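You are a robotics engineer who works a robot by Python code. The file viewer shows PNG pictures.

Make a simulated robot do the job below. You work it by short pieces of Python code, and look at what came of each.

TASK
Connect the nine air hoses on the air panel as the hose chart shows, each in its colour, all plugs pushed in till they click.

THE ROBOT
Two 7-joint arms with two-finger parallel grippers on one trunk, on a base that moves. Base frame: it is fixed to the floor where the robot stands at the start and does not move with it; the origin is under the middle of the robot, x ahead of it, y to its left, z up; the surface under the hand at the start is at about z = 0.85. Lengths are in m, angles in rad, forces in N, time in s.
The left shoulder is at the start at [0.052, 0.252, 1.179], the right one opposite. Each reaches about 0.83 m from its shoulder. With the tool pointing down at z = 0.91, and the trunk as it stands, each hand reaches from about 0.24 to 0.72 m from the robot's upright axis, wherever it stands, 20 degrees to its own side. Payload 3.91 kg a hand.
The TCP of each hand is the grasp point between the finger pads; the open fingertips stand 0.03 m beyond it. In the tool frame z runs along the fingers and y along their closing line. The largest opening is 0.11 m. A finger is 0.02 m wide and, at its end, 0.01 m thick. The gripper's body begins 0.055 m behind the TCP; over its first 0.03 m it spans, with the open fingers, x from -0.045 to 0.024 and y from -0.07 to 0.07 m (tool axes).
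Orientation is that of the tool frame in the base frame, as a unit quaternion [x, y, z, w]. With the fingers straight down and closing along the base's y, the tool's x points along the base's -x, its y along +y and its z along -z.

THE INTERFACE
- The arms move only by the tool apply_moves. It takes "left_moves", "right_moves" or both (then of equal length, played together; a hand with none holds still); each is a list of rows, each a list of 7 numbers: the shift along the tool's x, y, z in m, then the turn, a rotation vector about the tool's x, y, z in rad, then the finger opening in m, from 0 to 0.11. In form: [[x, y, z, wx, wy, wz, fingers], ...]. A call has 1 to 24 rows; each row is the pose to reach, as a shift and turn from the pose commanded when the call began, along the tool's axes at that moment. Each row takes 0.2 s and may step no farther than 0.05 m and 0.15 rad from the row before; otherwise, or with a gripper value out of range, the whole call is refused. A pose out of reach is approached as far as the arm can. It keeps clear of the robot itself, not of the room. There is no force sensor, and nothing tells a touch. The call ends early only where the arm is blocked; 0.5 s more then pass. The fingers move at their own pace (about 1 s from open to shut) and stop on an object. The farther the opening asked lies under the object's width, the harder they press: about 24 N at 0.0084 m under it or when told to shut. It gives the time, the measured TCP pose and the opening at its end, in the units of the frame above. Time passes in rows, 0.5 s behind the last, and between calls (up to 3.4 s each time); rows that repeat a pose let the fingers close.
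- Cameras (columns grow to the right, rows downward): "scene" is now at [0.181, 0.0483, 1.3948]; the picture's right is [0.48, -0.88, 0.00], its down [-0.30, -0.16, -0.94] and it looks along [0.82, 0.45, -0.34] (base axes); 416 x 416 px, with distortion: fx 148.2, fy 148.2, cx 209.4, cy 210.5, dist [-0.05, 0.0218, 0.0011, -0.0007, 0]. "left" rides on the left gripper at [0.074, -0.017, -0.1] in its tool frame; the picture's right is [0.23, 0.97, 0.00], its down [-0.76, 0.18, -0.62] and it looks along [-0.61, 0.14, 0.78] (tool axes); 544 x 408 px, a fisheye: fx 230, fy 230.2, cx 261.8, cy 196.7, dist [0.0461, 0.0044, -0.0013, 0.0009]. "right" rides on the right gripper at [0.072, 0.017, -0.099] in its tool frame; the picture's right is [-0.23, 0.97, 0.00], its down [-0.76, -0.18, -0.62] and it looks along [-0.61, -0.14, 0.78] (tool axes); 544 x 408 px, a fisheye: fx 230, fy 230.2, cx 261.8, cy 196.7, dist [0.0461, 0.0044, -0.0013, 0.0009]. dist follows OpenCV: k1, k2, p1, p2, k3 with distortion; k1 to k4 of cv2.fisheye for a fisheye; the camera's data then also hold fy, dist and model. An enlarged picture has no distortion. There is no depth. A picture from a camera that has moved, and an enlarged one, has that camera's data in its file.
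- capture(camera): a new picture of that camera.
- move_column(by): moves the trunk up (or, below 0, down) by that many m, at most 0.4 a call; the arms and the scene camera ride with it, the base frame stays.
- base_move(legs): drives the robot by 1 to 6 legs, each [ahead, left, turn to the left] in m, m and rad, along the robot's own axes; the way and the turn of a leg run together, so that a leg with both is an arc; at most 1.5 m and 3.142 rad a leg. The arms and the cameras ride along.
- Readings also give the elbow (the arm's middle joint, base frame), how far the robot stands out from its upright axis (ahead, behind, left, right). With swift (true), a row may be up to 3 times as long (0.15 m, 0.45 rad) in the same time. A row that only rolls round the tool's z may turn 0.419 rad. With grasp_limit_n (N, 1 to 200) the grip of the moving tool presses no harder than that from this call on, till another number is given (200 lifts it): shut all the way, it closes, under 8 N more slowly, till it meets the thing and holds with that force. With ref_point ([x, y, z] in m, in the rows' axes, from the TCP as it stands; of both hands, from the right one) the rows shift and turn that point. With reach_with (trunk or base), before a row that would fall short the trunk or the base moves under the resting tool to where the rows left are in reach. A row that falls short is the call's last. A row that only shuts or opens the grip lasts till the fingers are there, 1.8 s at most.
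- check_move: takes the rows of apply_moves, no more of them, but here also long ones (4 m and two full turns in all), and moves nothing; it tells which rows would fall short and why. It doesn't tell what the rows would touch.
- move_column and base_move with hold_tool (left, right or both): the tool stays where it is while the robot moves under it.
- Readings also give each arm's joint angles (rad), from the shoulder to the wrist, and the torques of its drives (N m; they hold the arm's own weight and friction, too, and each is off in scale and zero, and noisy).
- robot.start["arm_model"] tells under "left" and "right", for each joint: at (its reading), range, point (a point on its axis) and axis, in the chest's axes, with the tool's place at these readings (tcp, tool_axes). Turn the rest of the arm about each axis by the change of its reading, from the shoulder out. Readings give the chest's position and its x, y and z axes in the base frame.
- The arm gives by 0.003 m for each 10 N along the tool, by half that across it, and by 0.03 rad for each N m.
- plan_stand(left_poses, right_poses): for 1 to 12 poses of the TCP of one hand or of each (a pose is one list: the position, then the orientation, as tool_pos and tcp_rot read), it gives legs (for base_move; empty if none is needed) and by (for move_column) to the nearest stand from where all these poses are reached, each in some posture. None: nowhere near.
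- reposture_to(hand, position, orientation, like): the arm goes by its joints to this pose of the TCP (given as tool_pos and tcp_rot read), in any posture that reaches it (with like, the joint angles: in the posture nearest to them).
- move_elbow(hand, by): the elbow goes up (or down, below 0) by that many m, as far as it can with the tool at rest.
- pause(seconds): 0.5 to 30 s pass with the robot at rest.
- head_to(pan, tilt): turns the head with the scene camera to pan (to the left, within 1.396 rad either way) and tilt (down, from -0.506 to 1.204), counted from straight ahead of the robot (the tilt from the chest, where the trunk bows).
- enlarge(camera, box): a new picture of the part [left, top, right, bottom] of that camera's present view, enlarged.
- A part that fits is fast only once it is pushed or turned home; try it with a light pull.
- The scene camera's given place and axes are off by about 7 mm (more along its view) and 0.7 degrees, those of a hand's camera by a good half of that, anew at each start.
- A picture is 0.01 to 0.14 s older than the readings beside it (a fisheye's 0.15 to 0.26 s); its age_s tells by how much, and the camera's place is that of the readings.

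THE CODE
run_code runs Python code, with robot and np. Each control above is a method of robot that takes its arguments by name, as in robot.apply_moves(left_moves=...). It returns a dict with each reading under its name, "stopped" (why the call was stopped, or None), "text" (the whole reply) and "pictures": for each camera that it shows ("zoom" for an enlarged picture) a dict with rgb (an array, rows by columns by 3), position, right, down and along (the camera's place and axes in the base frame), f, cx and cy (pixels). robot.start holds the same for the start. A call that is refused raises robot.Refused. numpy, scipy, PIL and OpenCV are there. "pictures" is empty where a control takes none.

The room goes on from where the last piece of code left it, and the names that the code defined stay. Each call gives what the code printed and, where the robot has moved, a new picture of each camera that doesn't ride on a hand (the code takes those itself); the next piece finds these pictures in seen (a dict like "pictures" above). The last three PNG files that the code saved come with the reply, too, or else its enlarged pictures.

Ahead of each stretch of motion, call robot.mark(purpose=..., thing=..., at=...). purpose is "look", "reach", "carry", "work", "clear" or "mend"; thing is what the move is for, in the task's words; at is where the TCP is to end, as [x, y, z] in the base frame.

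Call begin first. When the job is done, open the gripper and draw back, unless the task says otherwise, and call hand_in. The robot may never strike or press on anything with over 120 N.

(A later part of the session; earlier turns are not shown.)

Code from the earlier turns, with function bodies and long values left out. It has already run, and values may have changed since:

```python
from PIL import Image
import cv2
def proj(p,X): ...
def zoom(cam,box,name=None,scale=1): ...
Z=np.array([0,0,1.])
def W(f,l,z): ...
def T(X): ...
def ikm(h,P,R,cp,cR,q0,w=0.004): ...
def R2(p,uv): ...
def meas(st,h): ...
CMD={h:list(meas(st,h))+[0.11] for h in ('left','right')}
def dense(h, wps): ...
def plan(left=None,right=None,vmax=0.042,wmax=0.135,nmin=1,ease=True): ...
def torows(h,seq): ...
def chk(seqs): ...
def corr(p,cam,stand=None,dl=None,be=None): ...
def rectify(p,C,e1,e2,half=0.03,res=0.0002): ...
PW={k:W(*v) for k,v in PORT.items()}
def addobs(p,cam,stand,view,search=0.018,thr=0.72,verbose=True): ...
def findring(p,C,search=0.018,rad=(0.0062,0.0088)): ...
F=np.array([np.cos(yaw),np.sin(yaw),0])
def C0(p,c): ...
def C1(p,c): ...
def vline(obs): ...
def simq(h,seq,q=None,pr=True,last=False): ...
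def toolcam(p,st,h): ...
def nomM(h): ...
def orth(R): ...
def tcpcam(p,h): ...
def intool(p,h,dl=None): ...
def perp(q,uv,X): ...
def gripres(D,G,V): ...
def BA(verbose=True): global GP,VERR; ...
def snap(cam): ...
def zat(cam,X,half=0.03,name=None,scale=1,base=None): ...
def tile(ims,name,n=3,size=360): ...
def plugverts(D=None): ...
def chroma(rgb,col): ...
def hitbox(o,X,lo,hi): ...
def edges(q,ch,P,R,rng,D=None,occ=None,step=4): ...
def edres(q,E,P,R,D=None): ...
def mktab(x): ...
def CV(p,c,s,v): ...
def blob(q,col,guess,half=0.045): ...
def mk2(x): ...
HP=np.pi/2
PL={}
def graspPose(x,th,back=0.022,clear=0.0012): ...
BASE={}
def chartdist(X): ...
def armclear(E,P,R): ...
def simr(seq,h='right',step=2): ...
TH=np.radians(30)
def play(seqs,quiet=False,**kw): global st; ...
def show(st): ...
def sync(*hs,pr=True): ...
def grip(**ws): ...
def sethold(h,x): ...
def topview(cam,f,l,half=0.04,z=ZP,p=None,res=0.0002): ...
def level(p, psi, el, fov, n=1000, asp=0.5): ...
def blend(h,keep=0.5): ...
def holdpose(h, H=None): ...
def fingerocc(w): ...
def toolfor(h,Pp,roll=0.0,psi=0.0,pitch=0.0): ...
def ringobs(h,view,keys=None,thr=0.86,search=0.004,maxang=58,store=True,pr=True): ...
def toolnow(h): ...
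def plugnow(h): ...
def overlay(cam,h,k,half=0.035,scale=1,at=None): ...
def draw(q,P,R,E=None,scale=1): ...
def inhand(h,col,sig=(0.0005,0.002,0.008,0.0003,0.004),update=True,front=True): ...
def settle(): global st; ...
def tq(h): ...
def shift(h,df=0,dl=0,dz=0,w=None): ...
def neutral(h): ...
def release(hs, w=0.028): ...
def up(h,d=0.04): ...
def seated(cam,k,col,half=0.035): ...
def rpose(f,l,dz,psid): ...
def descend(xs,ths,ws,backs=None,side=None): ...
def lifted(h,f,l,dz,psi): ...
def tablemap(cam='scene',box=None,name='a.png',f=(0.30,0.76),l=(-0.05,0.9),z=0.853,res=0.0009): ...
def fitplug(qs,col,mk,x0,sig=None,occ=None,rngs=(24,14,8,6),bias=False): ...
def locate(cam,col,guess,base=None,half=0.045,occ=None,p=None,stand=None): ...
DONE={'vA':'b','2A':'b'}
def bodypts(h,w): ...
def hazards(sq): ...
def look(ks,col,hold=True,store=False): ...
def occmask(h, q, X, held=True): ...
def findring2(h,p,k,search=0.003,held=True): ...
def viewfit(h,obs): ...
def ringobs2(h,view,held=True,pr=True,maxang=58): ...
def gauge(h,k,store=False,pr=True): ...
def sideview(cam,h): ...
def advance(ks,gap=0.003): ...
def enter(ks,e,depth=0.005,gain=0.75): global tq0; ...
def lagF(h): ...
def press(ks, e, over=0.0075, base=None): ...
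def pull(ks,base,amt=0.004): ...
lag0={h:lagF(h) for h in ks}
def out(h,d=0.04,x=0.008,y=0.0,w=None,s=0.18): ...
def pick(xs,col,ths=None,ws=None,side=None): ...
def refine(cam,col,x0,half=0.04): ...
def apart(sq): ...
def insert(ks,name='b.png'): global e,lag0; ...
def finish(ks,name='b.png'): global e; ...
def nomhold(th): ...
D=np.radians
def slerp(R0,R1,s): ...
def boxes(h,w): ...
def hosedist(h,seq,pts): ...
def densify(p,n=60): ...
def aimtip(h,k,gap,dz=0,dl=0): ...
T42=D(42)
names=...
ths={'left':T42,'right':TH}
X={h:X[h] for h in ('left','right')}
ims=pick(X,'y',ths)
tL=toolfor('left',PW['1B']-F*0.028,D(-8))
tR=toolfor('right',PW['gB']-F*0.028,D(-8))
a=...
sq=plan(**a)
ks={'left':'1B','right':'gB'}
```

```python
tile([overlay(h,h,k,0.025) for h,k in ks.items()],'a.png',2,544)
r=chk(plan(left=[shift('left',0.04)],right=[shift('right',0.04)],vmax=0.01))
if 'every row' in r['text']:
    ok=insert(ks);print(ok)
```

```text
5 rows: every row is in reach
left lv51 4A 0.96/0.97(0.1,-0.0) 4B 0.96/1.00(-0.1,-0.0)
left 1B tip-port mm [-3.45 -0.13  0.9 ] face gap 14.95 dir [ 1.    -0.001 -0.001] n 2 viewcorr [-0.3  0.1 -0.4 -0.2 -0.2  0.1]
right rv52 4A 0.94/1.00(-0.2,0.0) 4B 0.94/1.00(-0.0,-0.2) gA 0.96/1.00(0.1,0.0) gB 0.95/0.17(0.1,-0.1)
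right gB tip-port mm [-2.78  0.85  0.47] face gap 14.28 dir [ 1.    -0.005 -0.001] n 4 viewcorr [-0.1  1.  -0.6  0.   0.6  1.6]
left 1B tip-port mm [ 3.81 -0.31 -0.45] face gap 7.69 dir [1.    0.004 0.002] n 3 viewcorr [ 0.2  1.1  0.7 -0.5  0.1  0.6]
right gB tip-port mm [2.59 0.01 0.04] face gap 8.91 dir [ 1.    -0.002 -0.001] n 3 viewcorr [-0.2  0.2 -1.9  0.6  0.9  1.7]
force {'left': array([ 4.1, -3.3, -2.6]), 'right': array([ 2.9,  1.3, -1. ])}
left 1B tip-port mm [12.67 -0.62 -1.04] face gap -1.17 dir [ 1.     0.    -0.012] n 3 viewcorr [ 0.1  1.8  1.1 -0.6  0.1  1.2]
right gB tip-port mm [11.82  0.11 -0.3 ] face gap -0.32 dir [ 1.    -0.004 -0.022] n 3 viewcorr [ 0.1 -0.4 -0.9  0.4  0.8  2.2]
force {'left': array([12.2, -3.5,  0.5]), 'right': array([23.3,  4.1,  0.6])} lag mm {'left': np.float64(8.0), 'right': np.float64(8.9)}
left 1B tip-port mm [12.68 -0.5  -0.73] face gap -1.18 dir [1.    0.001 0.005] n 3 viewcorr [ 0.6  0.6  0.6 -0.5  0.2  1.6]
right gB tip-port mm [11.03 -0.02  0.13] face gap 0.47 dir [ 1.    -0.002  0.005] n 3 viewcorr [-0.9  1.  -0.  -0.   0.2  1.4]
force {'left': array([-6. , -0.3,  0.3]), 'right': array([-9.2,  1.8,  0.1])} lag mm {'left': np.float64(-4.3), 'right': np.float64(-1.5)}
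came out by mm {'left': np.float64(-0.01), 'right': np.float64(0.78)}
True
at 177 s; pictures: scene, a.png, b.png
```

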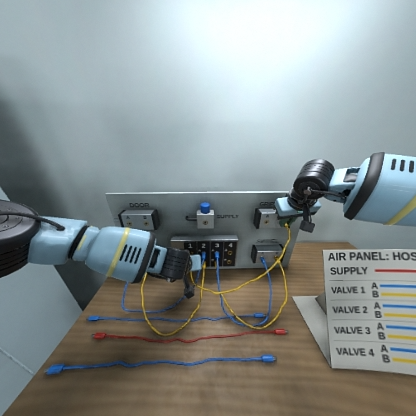

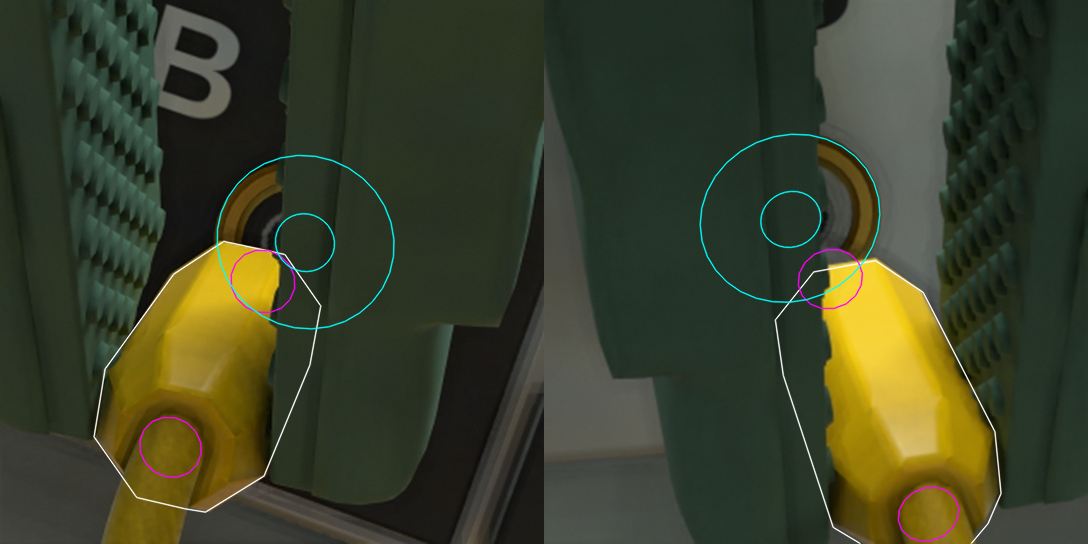

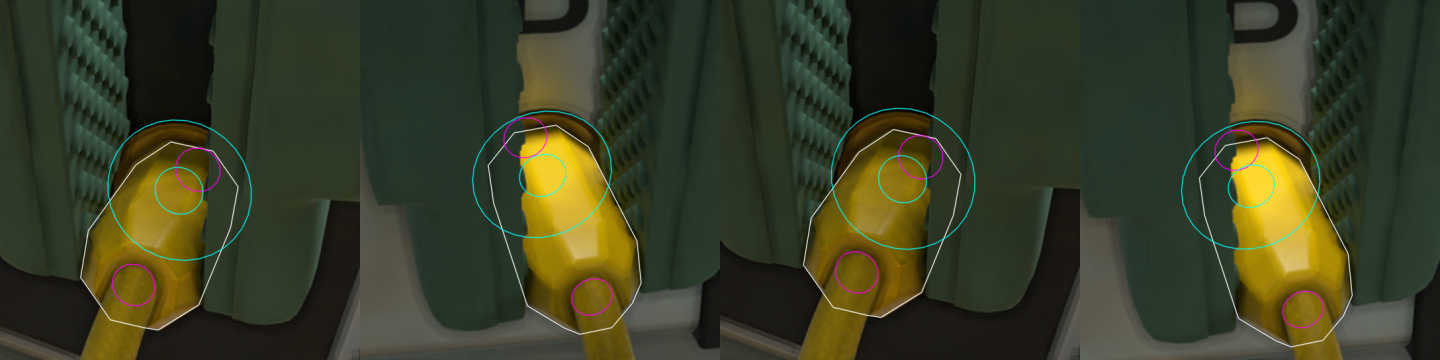

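```python
DONE['1B']='y';DONE['gB']='y'
robot.mark(purpose='clear',thing='yellow hose plugs in VALVE 1 B and GRIPPER B',at=up('right').tolist())
release(['left','right'],0.024)
xs={'left':PL['B1','left'],'right':PL['B1','right']};ths={'left':D(33),'right':TH}
g={h:graspPose(xs[h],ths[h]) for h in xs}
a={}
for h,mid,s in (('left',W(0.53,0.66,1.04),0.55),('right',W(0.49,0.235,1.11),0.5)):
    P,R=g[h]
    a[h]=out(h,d=0.05,s=0.2)+[(mid,slerp(CMD[h][1],R,s),0.024,0.56),(P+Z*0.045,R,0.024,1)]
sq=plan(**a);chk(sq);hazards(sq);apart(sq);simr(sq['right'],'right',4);simr(sq['left'],'left',4)
H1B=densify([W(0.68,0.498,0.933),W(0.62,0.49,0.925),W(0.58,0.44,0.92),W(0.565,0.38,0.93),W(0.575,0.27,0.97),W(0.61,0.19,1.06),W(0.65,0.162,1.11),W(0.68,0.158,1.122)])
print(hosedist('right',sq['right'],H1B))
```

```text
23 rows: every row is in reach
left maxF 0.697@0 minz 0.896@22 plug 0.004@0 1B chart 0.345@5 rows 23
right maxF 0.700@0 minz 0.896@22 plug 0.005@0 gB chart 0.077@8 rows 23
hands apart 0.162 wrists 0.281
hose chord max 0.522
[0.677 0.162 1.149] [ 2.39  0.73 -1.82  1.62 -1.72  1.36 -2.3 ] 0.0 [ 0.355 -0.025  1.291] {'elbow': np.float64(0.273), 'fore': np.float64(0.196), 'hand': np.float64(0.131)}
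[0.654 0.165 1.179] [ 2.45  0.75 -1.8   1.68 -1.68  1.42 -2.28] 0.0 [ 0.344 -0.03   1.304] {'elbow': np.float64(0.29), 'fore': np.float64(0.225), 'hand': np.float64(0.141)}
[0.576 0.193 1.163] [ 2.52  0.73 -1.82  1.96 -1.69  1.61 -1.67] 0.0 [ 0.34  -0.026  1.319] {'elbow': np.float64(0.304), 'fore': np.float64(0.245), 'hand': np.float64(0.138)}
[0.485 0.238 1.104] [ 2.48  0.57 -1.86  2.18 -1.56  1.76 -0.85] 0.0 [0.371 0.02  1.325] {'elbow': np.float64(0.285), 'fore': np.float64(0.252), 'hand': np.float64(0.184)}
[0.447 0.265 1.031] [ 2.35  0.41 -1.93  2.18 -1.51  1.74 -0.3 ] 0.0 [0.408 0.066 1.295] {'elbow': np.float64(0.239), 'fore': np.float64(0.219), 'hand': np.float64(0.205)}
[0.43  0.281 0.956] [ 2.19  0.32 -2.01  2.1  -1.53  1.67  0.03] 0.0 [0.431 0.095 1.247] {'elbow': np.float64(0.187), 'fore': np.float64(0.177), 'hand': np.float64(0.21)}
[0.429 0.286 0.927] [ 2.12  0.29 -2.04  2.05 -1.55  1.64  0.12] 0.0 [0.436 0.103 1.226] {'elbow': np.float64(0.169), 'fore': np.float64(0.162), 'hand': np.float64(0.21)}
[0.669 0.5   0.96 ] [ 2.24  0.34 -2.21  1.75 -2.27  0.88 -1.25] 0.0 [0.439 0.764 1.258] 
[0.641 0.504 0.983] [ 2.31  0.38 -2.19  1.88 -2.26  0.94 -1.21] 0.0 [0.43  0.777 1.277] 
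[0.586 0.558 1.019] [ 2.43  0.44 -2.16  2.07 -2.05  1.25 -0.94] 0.0 [0.41  0.797 1.311] 
[0.525 0.668 1.04 ] [ 2.55  0.64 -2.21  2.23 -1.82  1.49 -0.68] 0.0 [0.368 0.859 1.327] 
[0.476 0.741 1.008] [ 2.55  0.81 -2.32  2.32 -1.79  1.58 -0.47] 0.0 [0.342 0.905 1.305] 
[0.442 0.791 0.952] [ 2.46  0.92 -2.44  2.31 -1.85  1.58 -0.31] 0.0 [0.328 0.933 1.269] 
[0.431 0.807 0.927] [ 2.41  0.95 -2.48  2.28 -1.88  1.56 -0.26] 0.0 [0.325 0.94  1.254] 
[(9, 3), (9, 3), (12, 3), (19, 3), (30, 3), (39, 3), (43, 3), (50, 3), (61, 3), (73, 3), (82, 3), (91, 3), (96, 3), (99, 3), (101, 3), (104, 3), (106, 3), (107, 1), (108, 1), (104, 0), (95, 0), (88, 0), (82, 0)]
at 178 s; pictures: scene
```

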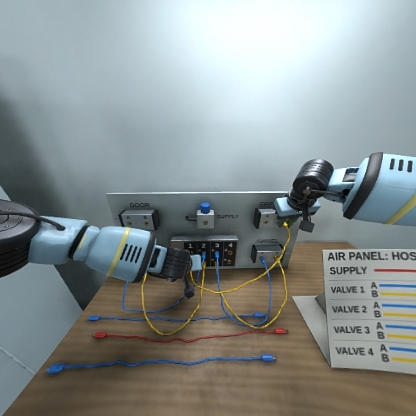

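```python
robot.mark(purpose='reach',thing='both plugs of a blue hose',at=(g['left'][0]+Z*0.045).tolist())
play(sq);settle();sync()
ims=[];X={}
for h in xs:
    X[h],im=refine(h,'b',xs[h]);ims.append(im)
ims+=[BASE[h]['rgb'][::-1,::-1][:,68:476] for h in xs]
tile(ims,'a.png',2,544)
p=snap('scene');zoom('scene',[95,180,325,350],'b.png',2)
```

```text
t 183.1 stopped: None
left tcp [0.4291 0.8083 0.9268] w 0.0237 elbow [0.309 0.956 1.216] q [ 2.24  1.05 -2.26  2.29 -1.94  1.7  -0.3 ] 
right tcp [0.4287 0.2872 0.9262] w 0.0239 elbow [0.435 0.111 1.234] q [ 2.16  0.27 -2.08  2.05 -1.53  1.6   0.12] {'elbow': np.float64(0.176), 'fore': np.float64(0.168), 'hand': np.float64(0.211)}
left cam-tcp [0.4288 0.8066 0.9289] vs aim mm [-2.  -0.4  2.1] mrad [ 1.4  1.3 -1.8] | vs true [-2.  -0.4  2.1] [ 1.4  1.3 -1.8]
right cam-tcp [0.426  0.2854 0.9265] vs aim mm [-3.3 -0.4 -0.7] mrad [-0.5 -0.6  4.3] | vs true [-3.3 -0.4 -0.7] [-0.5 -0.6  4.3]
left refined [0.4311 0.8383 1.5724] from [0.4308 0.8369 1.5684] n 104 med 0.14
right refined [ 0.4285  0.257  -1.5693] from [ 0.4295  0.2574 -1.5632] n 107 med 0.18
at 184 s; pictures: scene, a.png, b.png
```

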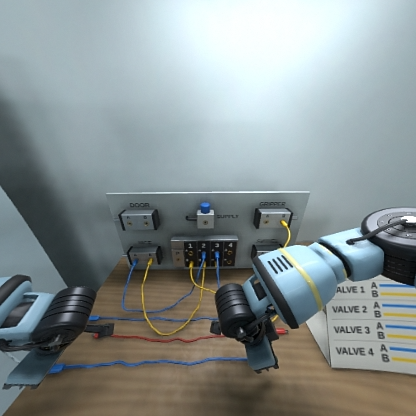

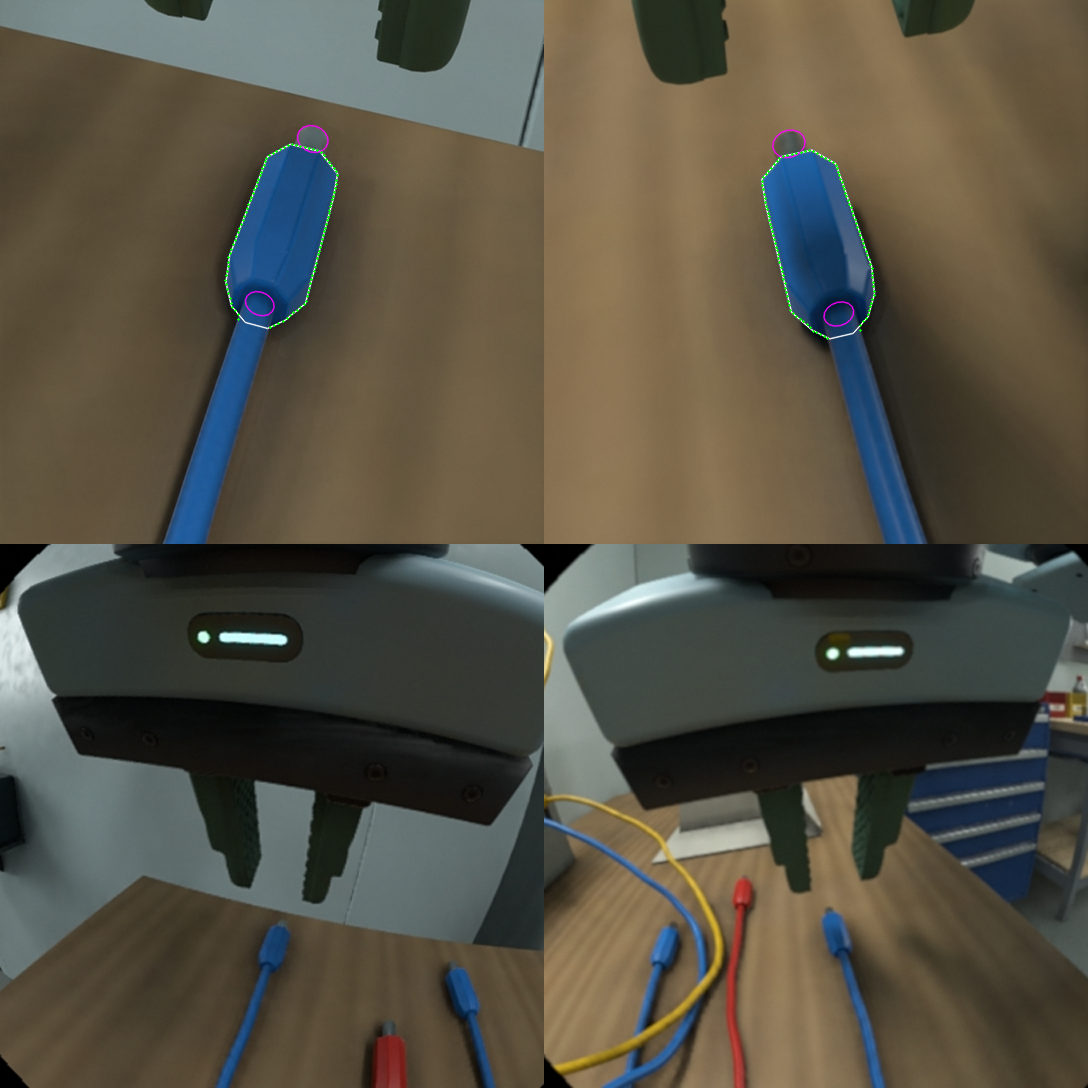

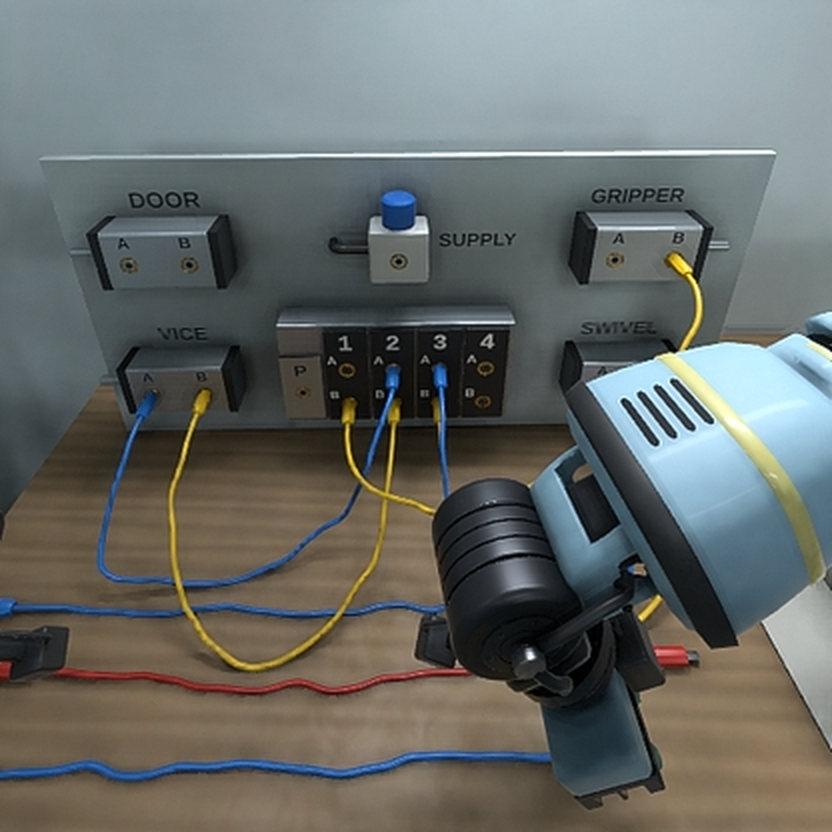

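```python
robot.mark(purpose='reach',thing='both plugs of a blue hose',at=graspPose(X['left'],ths['left'])[0].tolist())
ims=pick(X,'b',ths);tile(ims,'a.png',2,544)
for h in X: blend(h,0.3)
tL=toolfor('left',PW['1A']-F*0.028,D(-10));tR=toolfor('right',PW['gA']-F*0.028,D(-3))
a={'left':[(CMD['left'][0]+W(0.0,-0.008,0.03),CMD['left'][1],0,0.1),(W(0.485,0.66,1.02),slerp(CMD['left'][1],tL[1],0.5),0,0.48),(W(0.585,0.54,1.05),slerp(CMD['left'][1],tL[1],0.95),0,0.78),(tL[0],tL[1],0,1)],
   'right':[(CMD['right'][0]+W(0.0,0.006,0.03),CMD['right'][1],0,0.1),(W(0.465,0.275,1.06),slerp(CMD['right'][1],tR[1],0.5),0,0.48),(W(0.565,0.24,1.145),slerp(CMD['right'][1],tR[1],0.95),0,0.78),(tR[0],tR[1],0,1)]}
sq=plan(**a);chk(sq);hazards(sq);apart(sq);simr(sq['right'],'right',5);simr(sq['left'],'left',5);print(min(hosedist('right',sq['right'],H1B)),min(hosedist('left',sq['left'],H1B)))
```

```text
left cam-tcp [0.4299 0.8074 0.8811] vs aim mm [-1.3 -0.4 -0.8] mrad [ 2.3 -0.4  2.2] | vs true [-2.3 -0.6  0.2] [2.9 0.2 1.3]
right cam-tcp [0.4277 0.2859 0.8819] vs aim mm [-0.8  0.1 -0.4] mrad [ 0.1 -2.   0.5] | vs true [-2.4 -0.1 -0.8] [-0.2 -2.3  2.7]
left width 0.0121 miss mm [-1.3 -0.4 -0.8]
left hold [-0.0124  0.0375  0.5782]
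left hold [-0.0124  0.0374  0.5781  0.0001 -0.    ] n 19 med 0.12 tip shift (plug axes, mm) [-0.02  0.12  0.04]
right width 0.0119 miss mm [-0.8  0.1 -0.4]
right hold [-0.0124  0.0364  0.5235]
right hold [-0.0131  0.0359  0.5234 -0.0001  0.    ] n 19 med 0.12 tip shift (plug axes, mm) [ 0.39 -0.08  0.79]
23 rows: every row is in reach
left maxF 0.676@22 minz 0.858@0 plug 0.027@22 2A chart 0.348@22 rows 23
right maxF 0.676@22 minz 0.859@0 plug 0.033@22 gB chart 0.092@20 rows 23
hands apart 0.122 wrists 0.257
hose chord max 0.519
[0.429 0.288 0.89 ] [ 2.09  0.25 -2.12  2.01 -1.59  1.57  0.14] 0.0 [0.442 0.117 1.209] {'elbow': np.float64(0.155), 'fore': np.float64(0.15), 'hand': np.float64(0.209)}
[0.434 0.29  0.955] [ 2.23  0.28 -2.04  2.12 -1.56  1.63 -0.05] 0.0 [0.432 0.108 1.257] {'elbow': np.float64(0.193), 'fore': np.float64(0.185), 'hand': np.float64(0.217)}
[0.464 0.275 1.058] [ 2.45  0.45 -1.92  2.24 -1.59  1.65 -0.66] 0.0 [0.392 0.056 1.32 ] {'elbow': np.float64(0.268), 'fore': np.float64(0.245), 'hand': np.float64(0.212)}
[0.549 0.245 1.142] [ 2.54  0.7  -1.83  2.09 -1.66  1.47 -1.63] 0.0 [ 0.344 -0.018  1.324] {'elbow': np.float64(0.303), 'fore': np.float64(0.252), 'hand': np.float64(0.167)}
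[0.629 0.224 1.146] [ 2.46  0.7  -1.84  1.81 -1.67  1.34 -2.03] 0.0 [ 0.355 -0.017  1.306] {'elbow': np.float64(0.284), 'fore': np.float64(0.217), 'hand': np.float64(0.146)}
[0.653 0.219 1.146] [ 2.44  0.67 -1.84  1.72 -1.67  1.32 -2.12] 0.0 [ 0.362 -0.011  1.302] {'elbow': np.float64(0.276), 'fore': np.float64(0.208), 'hand': np.float64(0.149)}
[0.431 0.807 0.889] [ 2.11  1.03 -2.23  2.23 -2.02  1.66 -0.28] 0.0 [0.321 0.953 1.192] 
[0.438 0.772 0.948] [ 2.24  1.02 -2.17  2.38 -1.98  1.72 -0.41] 0.0 [0.323 0.949 1.219] 
[0.483 0.663 1.019] [ 2.35  0.79 -1.99  2.39 -1.91  1.62 -0.72] 0.0 [0.367 0.896 1.266] 
[0.571 0.552 1.049] [ 2.33  0.63 -1.9   2.12 -1.97  1.26 -1.31] 0.0 [0.397 0.852 1.275] 
[0.635 0.508 1.024] [ 2.23  0.5  -1.9   1.85 -1.99  1.08 -1.54] 0.0 [0.424 0.814 1.253] 
[0.651 0.502 1.007] [ 2.19  0.47 -1.92  1.78 -2.    1.03 -1.58] 0.0 [0.43  0.804 1.242] 
(38, 2) (44, 3)
at 186 s; pictures: scene, a.png
```

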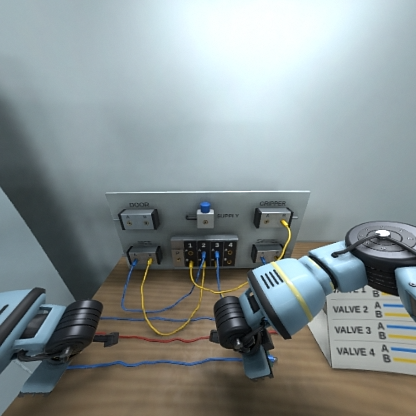

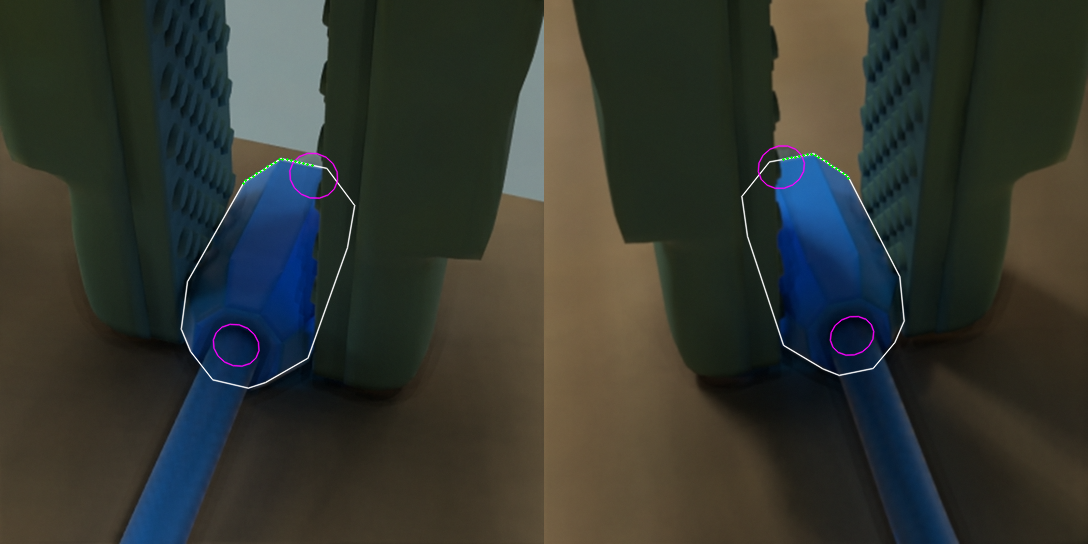

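```python
robot.mark(purpose='carry',thing='blue hose to VALVE 1 A and GRIPPER A',at=tR[0].tolist())
play(sq);settle();sync();ks={'left':'1A','right':'gA'};look(ks,'b')
tile([overlay(h,h,k,0.025) for h,k in ks.items()],'b.png',2,544)
```

```text
t 191.0 stopped: None
left tcp [0.6497 0.5035 1.0064] w 0.0121 elbow [0.429 0.804 1.24 ] q [ 2.18  0.48 -1.91  1.78 -2.01  1.04 -1.59] 
right tcp [0.6534 0.2219 1.1463] w 0.012 elbow [ 0.366 -0.009  1.302] q [ 2.43  0.67 -1.83  1.71 -1.68  1.32 -2.12] {'elbow': np.float64(0.272), 'fore': np.float64(0.208), 'hand': np.float64(0.152)}
left cam-tcp [0.6502 0.5027 1.0076] vs aim mm [-0.8  0.5  0.3] mrad [ 0.3 -3.5 -0.9] | vs true [-1.4  0.3  0.1] [ 1.2 -3.4 -0.5]
right cam-tcp [0.6547 0.2201 1.1456] vs aim mm [ 2.   0.9 -0.5] mrad [-3.2 -0.7 -2.6] | vs true [ 1.2  1.1 -0.6] [-3.3 -1.4 -1.8]
left hold [-0.0124  0.0374  0.578   0.0002 -0.    ] n 18 med 0.17 tip shift (plug axes, mm) [-0.03  0.09  0.02]
left lv59 P 0.96/0.93(0.0,-0.2) 1A 0.97/0.17(0.1,-0.1) 4A 0.96/1.00(0.1,0.1) 4B 0.96/0.62(0.0,0.1)
left 1A tip-port mm [-16.48   0.88   0.41] face gap 27.98 dir [ 1.    -0.002  0.004] n 4 viewcorr [ 0.1  0.2  0.8 -0.3 -0.1  3.4]
right hold [-0.0131  0.0359  0.5233 -0.0001  0.    ] n 18 med 0.13 tip shift (plug axes, mm) [-0.02 -0.06  0.04]
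right rv60 4A 0.95/1.00(-0.0,0.1) 4B 0.95/1.00(-0.0,-0.0) sup 0.92/1.00(0.0,-0.0) gA 0.98/0.28(0.2,0.3)
right gA tip-port mm [-15.29   1.67   0.01] face gap 26.79 dir [ 1.    -0.002  0.001] n 4 viewcorr [ 0.7  0.1 -1.1  0.2  0.5  0.7]
at 192 s; pictures: scene, a.png, b.png
```

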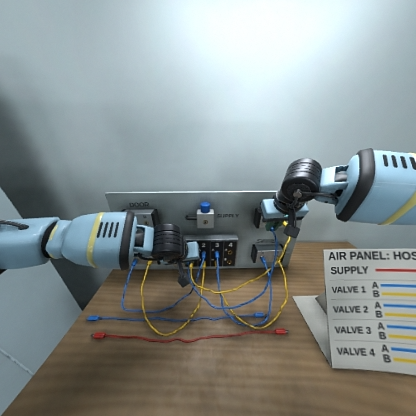

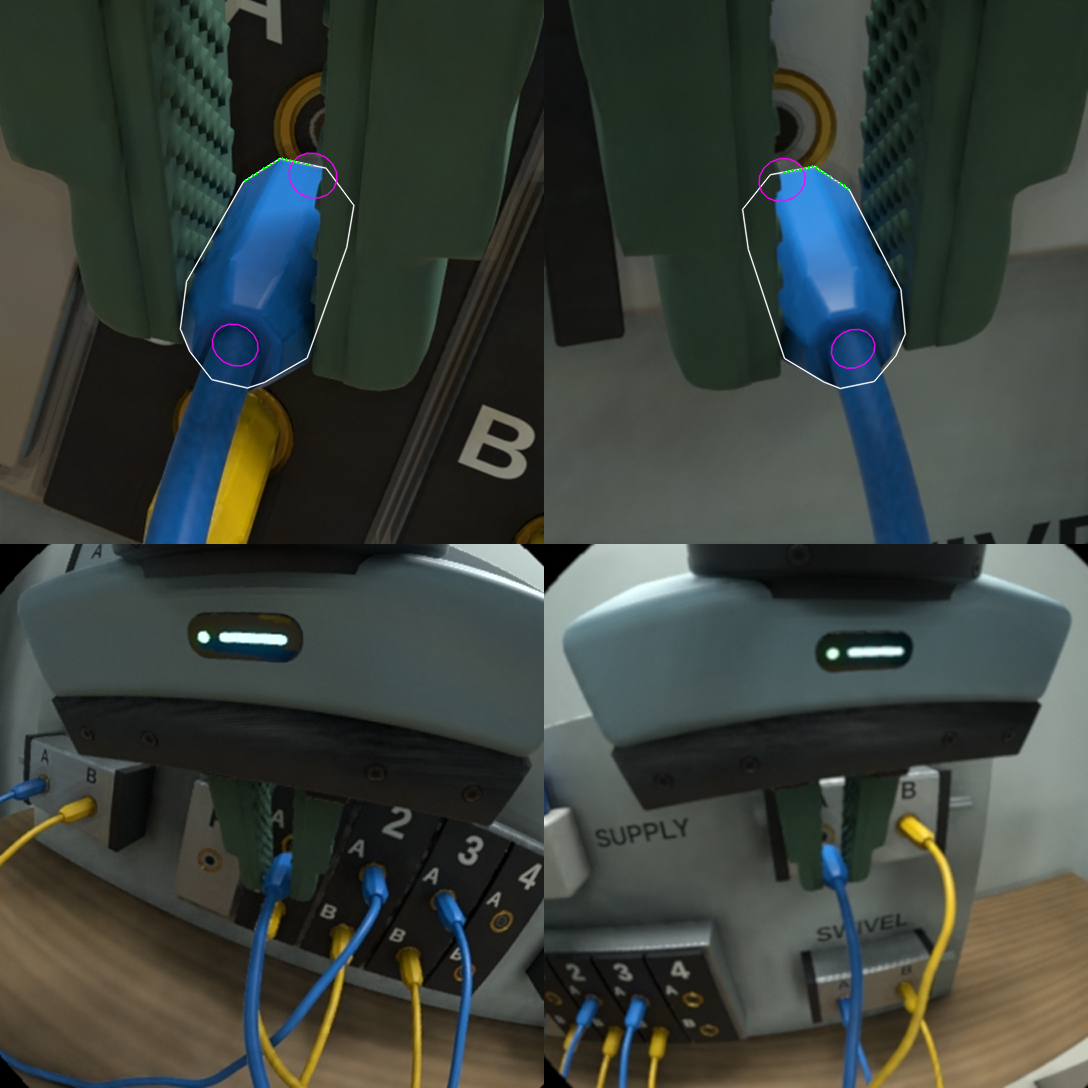

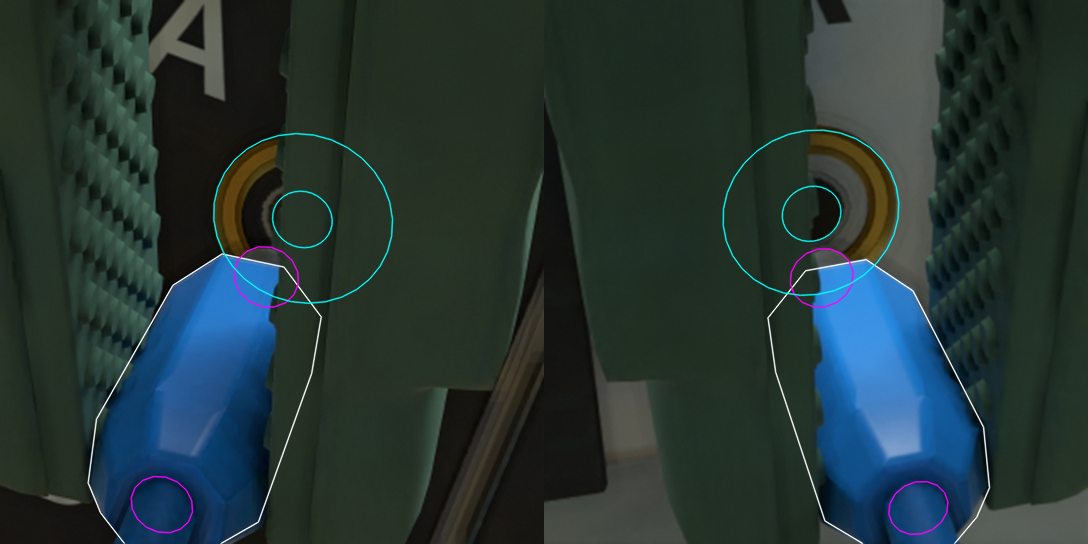

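```python
ok=insert(ks);print(ok)
```

```text
left lv61 P 0.96/1.00(0.0,-0.1) 1A 0.97/0.18(0.2,-0.1) 4A 0.96/1.00(0.0,0.0) 4B 0.96/0.57(0.0,-0.0)
left 1A tip-port mm [-3.56 -0.48  0.39] face gap 15.06 dir [ 1.    -0.003  0.004] n 4 viewcorr [-0.1  0.3  0.6 -0.2 -0.1  1.2]
right rv62 4A 0.95/1.00(0.0,0.0) 4B 0.94/1.00(0.1,-0.1) sup 0.90/1.00(-0.1,0.0) gA 0.96/0.16(-0.0,0.1)
right gA tip-port mm [-3.07 -0.76 -0.04] face gap 14.57 dir [ 1.    -0.002  0.   ] n 4 viewcorr [ 0.  -0.2  0.  -0.5  0.1 -0.4]
left 1A tip-port mm [ 4.06 -0.13 -0.5 ] face gap 7.44 dir [ 1.    -0.001 -0.003] n 3 viewcorr [-1.   0.4  0.5 -0.3 -0.7  2. ]
right gA tip-port mm [3.15 0.43 0.08] face gap 8.35 dir [ 1.    -0.003 -0.002] n 3 viewcorr [ 0.1  0.6 -1.2 -0.6  0.4 -0.3]
force {'left': array([ 4.5, -2.2,  2.1]), 'right': array([ 3.9,  0.8, -0.2])}
left 1A tip-port mm [13.82  0.02 -0.71] face gap -2.32 dir [ 1.    -0.004 -0.01 ] n 3 viewcorr [ 0.7  1.4 -0.7 -0.3 -0.2  1.2]
right gA tip-port mm [12.51  0.53 -0.4 ] face gap -1.02 dir [ 1.    -0.002 -0.019] n 2 viewcorr [ 0.4 -0.4 -0.6  0.3  0.2  0. ]
force {'left': array([13.5, -3.5,  2.7]), 'right': array([20.4,  2.1,  2. ])} lag mm {'left': np.float64(5.4), 'right': np.float64(7.9)}
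left 1A tip-port mm [13.77  0.06 -0.62] face gap -2.27 dir [ 1.    -0.003  0.001] n 3 viewcorr [ 0.9  0.5  0.3 -0.3 -0.   1.7]
right gA tip-port mm [12.97  0.83 -0.52] face gap -1.47 dir [1.    0.001 0.006] n 2 viewcorr [ 0.1 -0.3 -0.4  0.2  0.1 -0. ]
force {'left': array([-0.5, -0.3,  1.9]), 'right': array([-6.4, -0.6,  0.1])} lag mm {'left': np.float64(-3.1), 'right': np.float64(-3.7)}
came out by mm {'left': np.float64(0.05), 'right': np.float64(-0.46)}
True
at 198 s; pictures: scene, b.png
```

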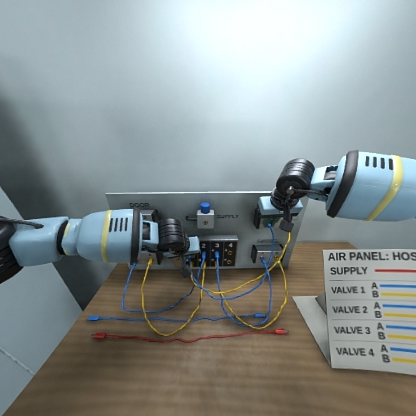

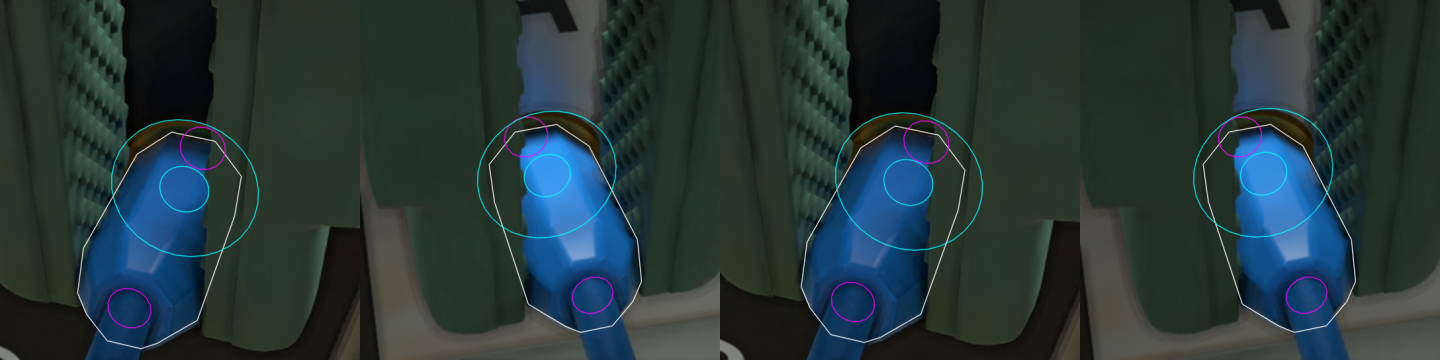

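```python
robot.mark(purpose='work',thing='light pull on the plug in VALVE 1 A',at=CMD['left'][0].tolist())
e2=pull({'left':'1A'},lag0,0.007);tile([overlay('left','left','1A',0.02),inhand('left','b',update=False)],'b.png',2,544)
```

```text
left 1A tip-port mm [13.16  0.1  -0.52] face gap -1.66 dir [ 1.    -0.001  0.007] n 3 viewcorr [-0.4  0.7  1.1 -0.4 -0.4  1.7]
force {'left': array([-8.7,  1.4,  2.3])} lag mm {'left': np.float64(-5.1)}
left hold [-0.0137  0.0367  0.5783 -0.0005 -0.0001] n 20 med 0.92 tip shift (plug axes, mm) [ 0.66 -0.73  1.29]
at 199 s; pictures: scene, b.png
```

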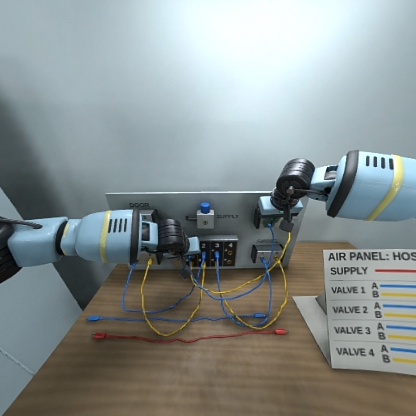

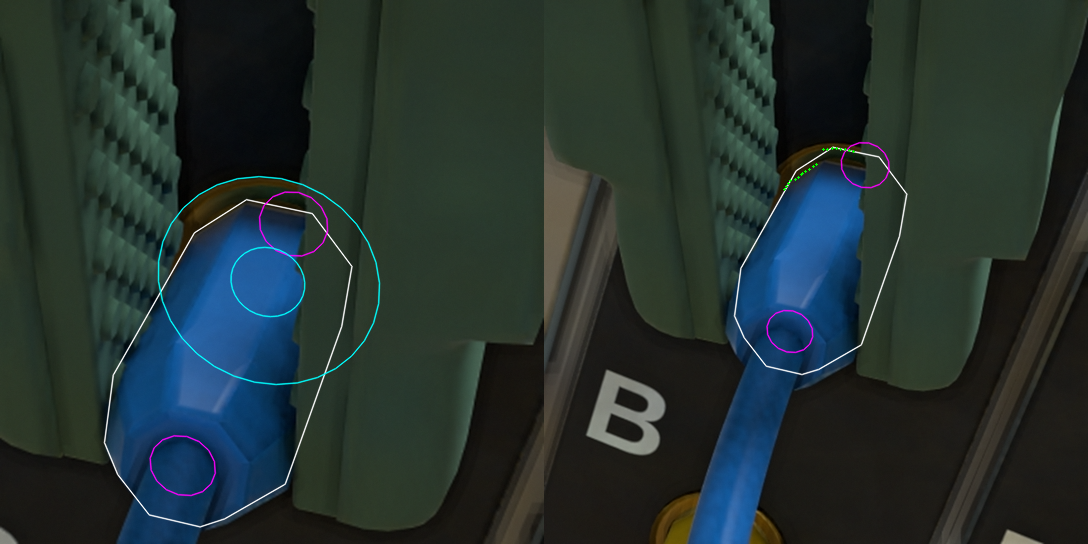

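```python
DONE['1A']='b';DONE['gA']='b'
robot.mark(purpose='clear',thing='blue hose plugs in VALVE 1 A and GRIPPER A',at=up('right').tolist())
release(['left','right'],0.024)
xs={}
for h,x0 in (('left',[0.493,0.774,HP]),('right',[0.4905,0.193,-HP])):
    xs[h],im=refine('scene','r',x0)
ths={'left':TH,'right':TH}
g={h:graspPose(xs[h],ths[h]) for h in xs}
a={}
for h,mid,s in (('left',W(0.55,0.63,1.05),0.55),('right',W(0.50,0.235,1.13),0.55)):
    P,R=g[h]
    a[h]=out(h,d=0.045,s=0.2)+[(mid,slerp(CMD[h][1],R,s),0.022,0.52)]+([(P+W(-0.015,0.008,0.12),slerp(CMD[h][1],R,0.95),0.022,0.8)] if h=='right' else [])+[(P+Z*0.045,R,0.022,1)]
sq=plan(**a);chk(sq);hazards(sq);apart(sq);simr(sq['right'],'right',3);simr(sq['left'],'left',4)
tablemap()
```

```text
scene refined [0.4938 0.7737 1.5195] from [0.493  0.774  1.5708] n 110 med 0.12
scene refined [ 0.4906  0.1946 -1.5795] from [ 0.4905  0.193  -1.5708] n 105 med 0.1
26 rows: every row is in reach
left maxF 0.700@0 minz 0.896@25 plug 0.005@0 1A chart 0.349@6 rows 26
right maxF 0.702@0 minz 0.896@25 plug 0.004@1 gA chart 0.105@25 rows 26
hands apart 0.137 wrists 0.272
hose chord max 0.521
[0.679 0.218 1.149] [ 2.4   0.63 -1.82  1.6  -1.67  1.3  -2.19] 0.0 [0.372 0.002 1.3  ] {'elbow': np.float64(0.266), 'fore': np.float64(0.204), 'hand': np.float64(0.162)}
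[0.667 0.219 1.163] [ 2.43  0.64 -1.81  1.63 -1.65  1.33 -2.18] 0.0 [ 0.366 -0.002  1.307] {'elbow': np.float64(0.275), 'fore': np.float64(0.217), 'hand': np.float64(0.165)}
[0.645 0.22  1.181] [ 2.48  0.65 -1.81  1.69 -1.63  1.4  -2.08] 0.0 [ 0.358 -0.005  1.319] {'elbow': np.float64(0.29), 'fore': np.float64(0.238), 'hand': np.float64(0.17)}
[0.574 0.228 1.166] [ 2.55  0.64 -1.84  1.93 -1.63  1.57 -1.52] 0.0 [ 0.35  -0.002  1.335] {'elbow': np.float64(0.307), 'fore': np.float64(0.258), 'hand': np.float64(0.165)}
[0.504 0.235 1.135] [ 2.57  0.58 -1.88  2.11 -1.52  1.71 -0.94] 0.0 [0.355 0.015 1.346] {'elbow': np.float64(0.311), 'fore': np.float64(0.269), 'hand': np.float64(0.18)}
[0.485 0.234 1.081] [ 2.49  0.51 -1.96  2.11 -1.48  1.72 -0.55] 0.0 [0.377 0.034 1.329] {'elbow': np.float64(0.284), 'fore': np.float64(0.238), 'hand': np.float64(0.174)}
[0.476 0.232 1.013] [ 2.36  0.47 -2.04  2.06 -1.49  1.68 -0.23] 0.0 [0.401 0.048 1.293] {'elbow': np.float64(0.241), 'fore': np.float64(0.194), 'hand': np.float64(0.159)}
[0.479 0.228 0.967] [ 2.27  0.45 -2.1   2.01 -1.54  1.63 -0.14] 0.0 [0.412 0.053 1.266] {'elbow': np.float64(0.214), 'fore': np.float64(0.166), 'hand': np.float64(0.149)}
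[0.488 0.224 0.935] [ 2.2   0.43 -2.13  1.96 -1.59  1.59 -0.13] 0.0 [0.418 0.056 1.246] {'elbow': np.float64(0.196), 'fore': np.float64(0.147), 'hand': np.float64(0.143)}
[0.491 0.223 0.927] [ 2.19  0.43 -2.14  1.94 -1.6   1.58 -0.13] 0.0 [0.42  0.058 1.241] {'elbow': np.float64(0.192), 'fore': np.float64(0.142), 'hand': np.float64(0.142)}
[0.676 0.502 1.009] [ 2.16  0.45 -1.9   1.67 -1.97  1.01 -1.67] 0.0 [0.433 0.796 1.237] 
[0.657 0.506 1.029] [ 2.2   0.48 -1.88  1.75 -1.96  1.05 -1.64] 0.0 [0.426 0.807 1.25 ] 
[0.614 0.536 1.046] [ 2.27  0.52 -1.89  1.91 -1.94  1.28 -1.31] 0.0 [0.416 0.817 1.271] 
[0.554 0.623 1.05 ] [ 2.35  0.65 -1.93  2.09 -1.82  1.56 -0.89] 0.0 [0.391 0.857 1.283] 
[0.521 0.678 1.032] [ 2.35  0.75 -1.98  2.16 -1.77  1.67 -0.67] 0.0 [0.374 0.884 1.273] 
[0.5   0.718 0.985] [ 2.27  0.81 -2.06  2.16 -1.8   1.68 -0.49] 0.0 [0.367 0.902 1.248] 
[0.493 0.742 0.937] [ 2.18  0.83 -2.11  2.1  -1.83  1.66 -0.37] 0.0 [0.368 0.907 1.222] 
[0.492 0.745 0.927] [ 2.15  0.83 -2.12  2.08 -1.83  1.65 -0.35] 0.0 [0.369 0.906 1.217]
at 200 s; pictures: scene, a.png
```

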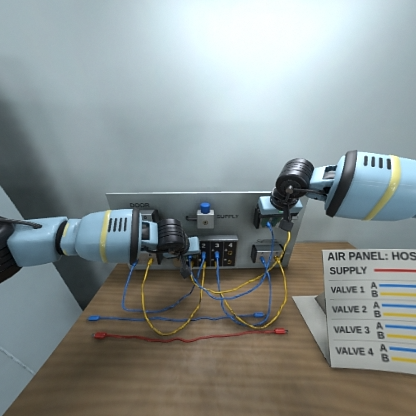

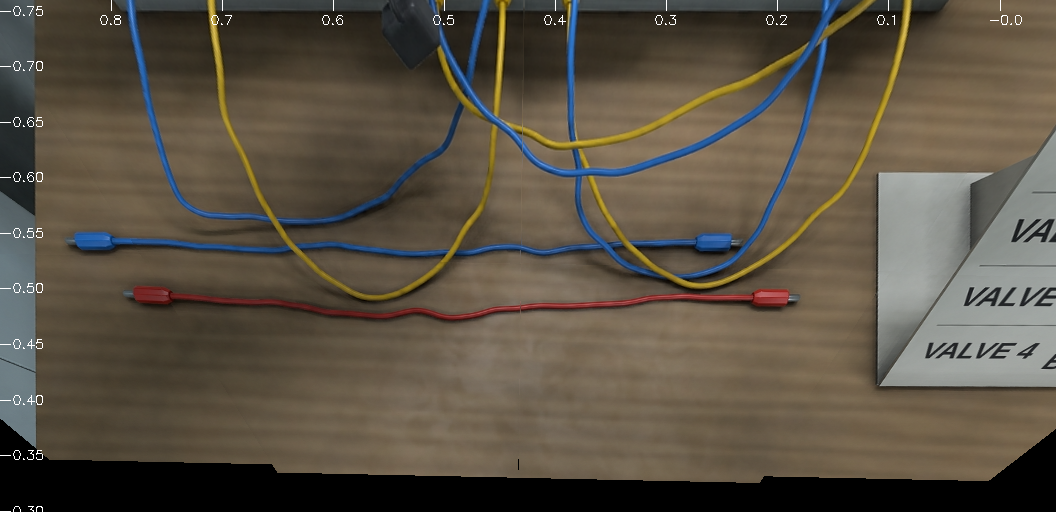

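```python
qs=corr(snap('scene'),'scene');C=np.array(qs['position']);print(T(C))
def rays(cam,pts,zs,name,p=None,sc=2):
    p=p if p is not None else snap(cam);q=corr(p,cam);im=np.ascontiguousarray(cv2.resize(p['rgb'],None,fx=sc,fy=sc,interpolation=cv2.INTER_CUBIC))
    for j,(f,l) in enumerate(pts):
        G=W(f,l,0.853);Xs=np.array([C+(G-C)*(C[2]-z)/(C[2]-0.853) for z in zs]);uv=(proj(q,Xs)+0.5)*sc-0.5
        for i,(u,v) in enumerate(uv):
            if abs(u)<5000 and abs(v)<5000: cv2.circle(im,(int(u),int(v)),3 if i%2==0 else 1,[(255,0,0),(0,255,0),(255,0,255),(255,255,255),(0,255,255),(255,128,0)][j%6],-1)
    Image.fromarray(im[::-1,::-1]).save(name)
pts=[(0.603,0.36),(0.62,0.29),(0.655,0.225),(0.70,0.18),(0.75,0.155)]
zs=np.arange(0.90,1.101,0.025);print(zs)
rays('right',pts,zs,'a.png');rays('left',pts,zs,'b.png')
```

```text
[0.2509 0.4324 1.3884]
[0.9   0.925 0.95  0.975 1.    1.025 1.05  1.075 1.1  ]
at 200 s; pictures: a.png, b.png
```

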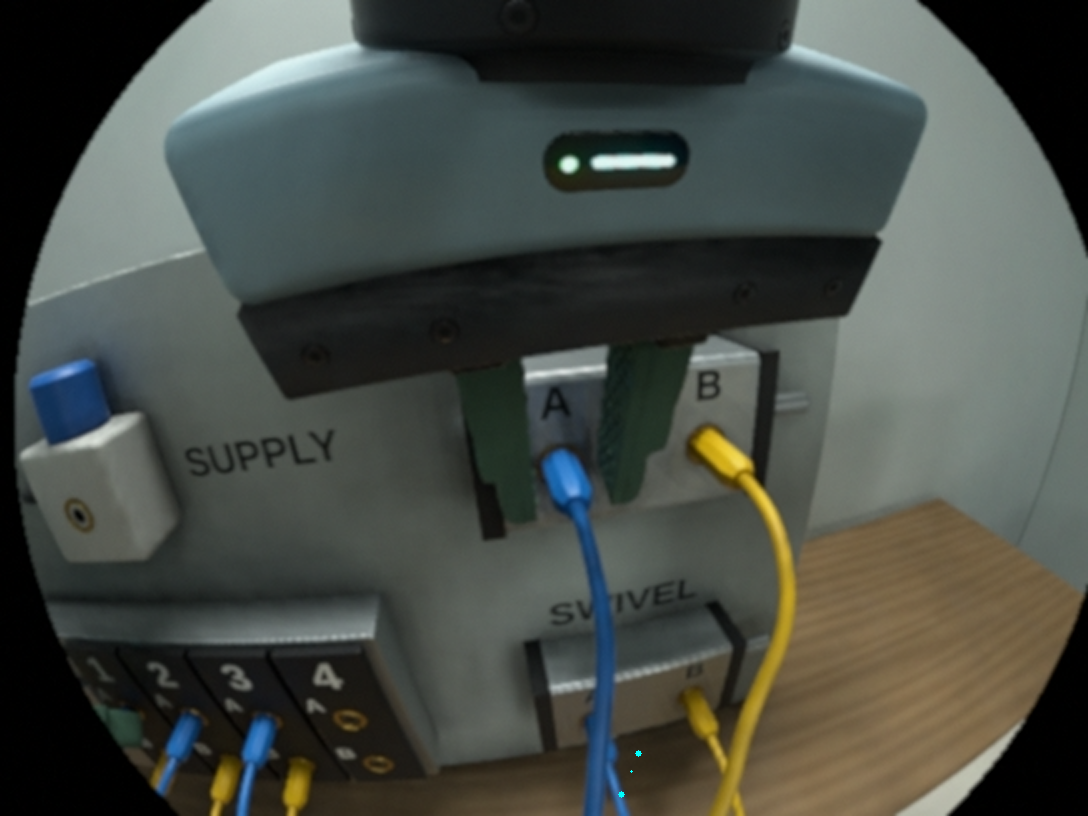

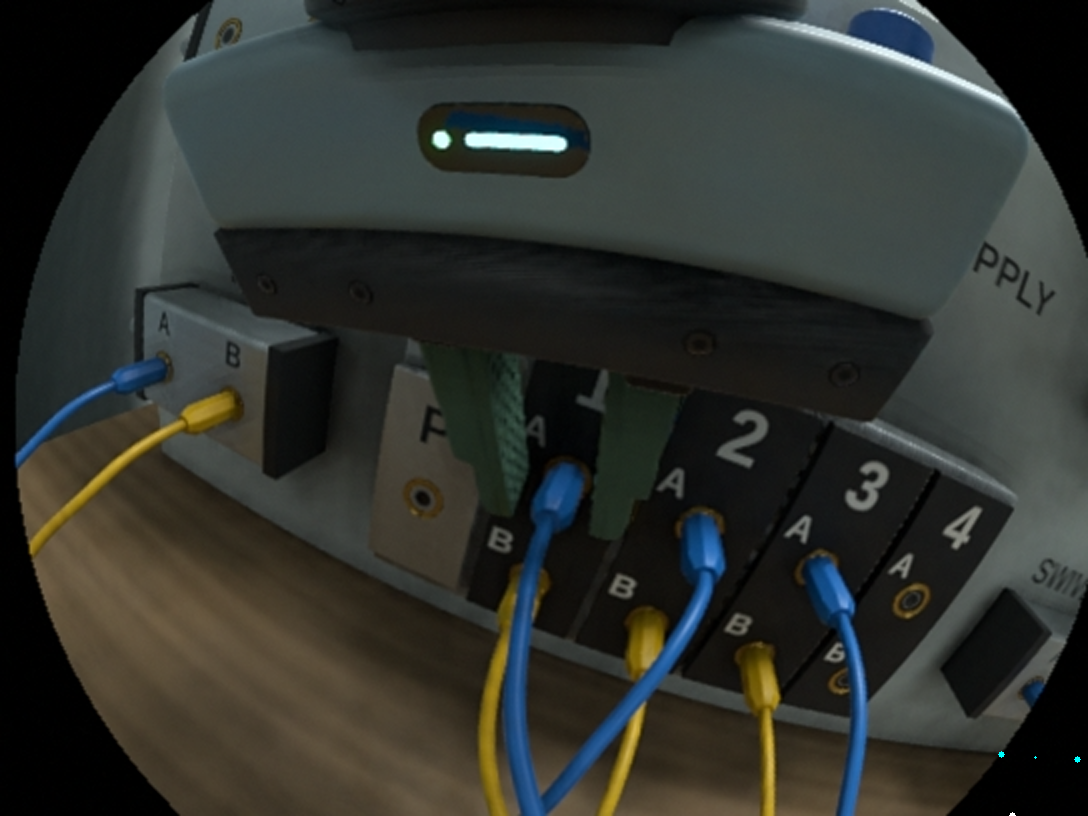

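```python
xs['left']=np.array([0.4935,0.774,1.565]);g={h:graspPose(xs[h],ths[h]) for h in xs}
a={}
for h,mid,s in (('left',W(0.55,0.63,1.05),0.55),('right',W(0.50,0.235,1.135),0.55)):
    P,R=g[h]
    a[h]=out(h,d=0.045,s=0.2)+[(mid,slerp(CMD[h][1],R,s),0.022,0.52)]+([(P+W(-0.035,0.006,0.10),slerp(CMD[h][1],R,0.97),0.022,0.83)] if h=='right' else [])+[(P+Z*0.045,R,0.022,1)]
sq=plan(**a);r=chk(sq);hazards(sq)
if 'every row' in r['text']:
    robot.mark(purpose='reach',thing='both plugs of the red hose',at=(g['left'][0]+Z*0.045).tolist())
    play(sq);settle();sync()
    ims=[];X={}
    for h in xs:
        X[h],im=refine(h,'r',xs[h]);ims.append(im)
    ims+=[BASE[h]['rgb'][::-1,::-1][:,68:476] for h in xs]
    tile(ims,'a.png',2,544)
    rays('right',[(0.503,0.26),(0.512,0.235),(0.525,0.21),(0.545,0.185)],np.arange(0.853,0.894,0.005),'b.png',BASE['right'])
    p=snap('scene');zoom('scene',[95,180,325,350],'c.png',2)
```

```text
26 rows: every row is in reach
left maxF 0.700@0 minz 0.896@25 plug 0.005@0 1A chart 0.349@6 rows 26
right maxF 0.702@0 minz 0.896@25 plug 0.004@1 gA chart 0.105@25 rows 26
t 205.8 stopped: None
left tcp [0.4929 0.7458 0.9275] w 0.023 elbow [0.37  0.906 1.215] q [ 2.16  0.83 -2.12  2.07 -1.8   1.66 -0.31] 
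right tcp [0.4903 0.2245 0.926 ] w 0.0227 elbow [0.419 0.056 1.24 ] q [ 2.2   0.43 -2.14  1.94 -1.59  1.58 -0.13] {'elbow': np.float64(0.191), 'fore': np.float64(0.142), 'hand': np.float64(0.143)}
left cam-tcp [0.4926 0.7448 0.9266] vs aim mm [-0.7 -0.8 -0.6] mrad [-0.3 -4.1 -0.9] | vs true [-0.7 -0.8 -0.6] [-0.3 -4.1 -0.9]
right cam-tcp [0.4906 0.2219 0.9275] vs aim mm [-0.3 -1.   0.3] mrad [-3.3 -0.7  5.3] | vs true [-0.3 -1.   0.3] [-3.3 -0.7  5.3]
left refined [0.4945 0.7731 1.5199] from [0.4935 0.774  1.565 ] n 108 med 0.34
right refined [ 0.4906  0.1939 -1.5786] from [ 0.4906  0.1946 -1.5795] n 106 med 0.26
at 206 s; pictures: scene, a.png, b.png, c.png
```

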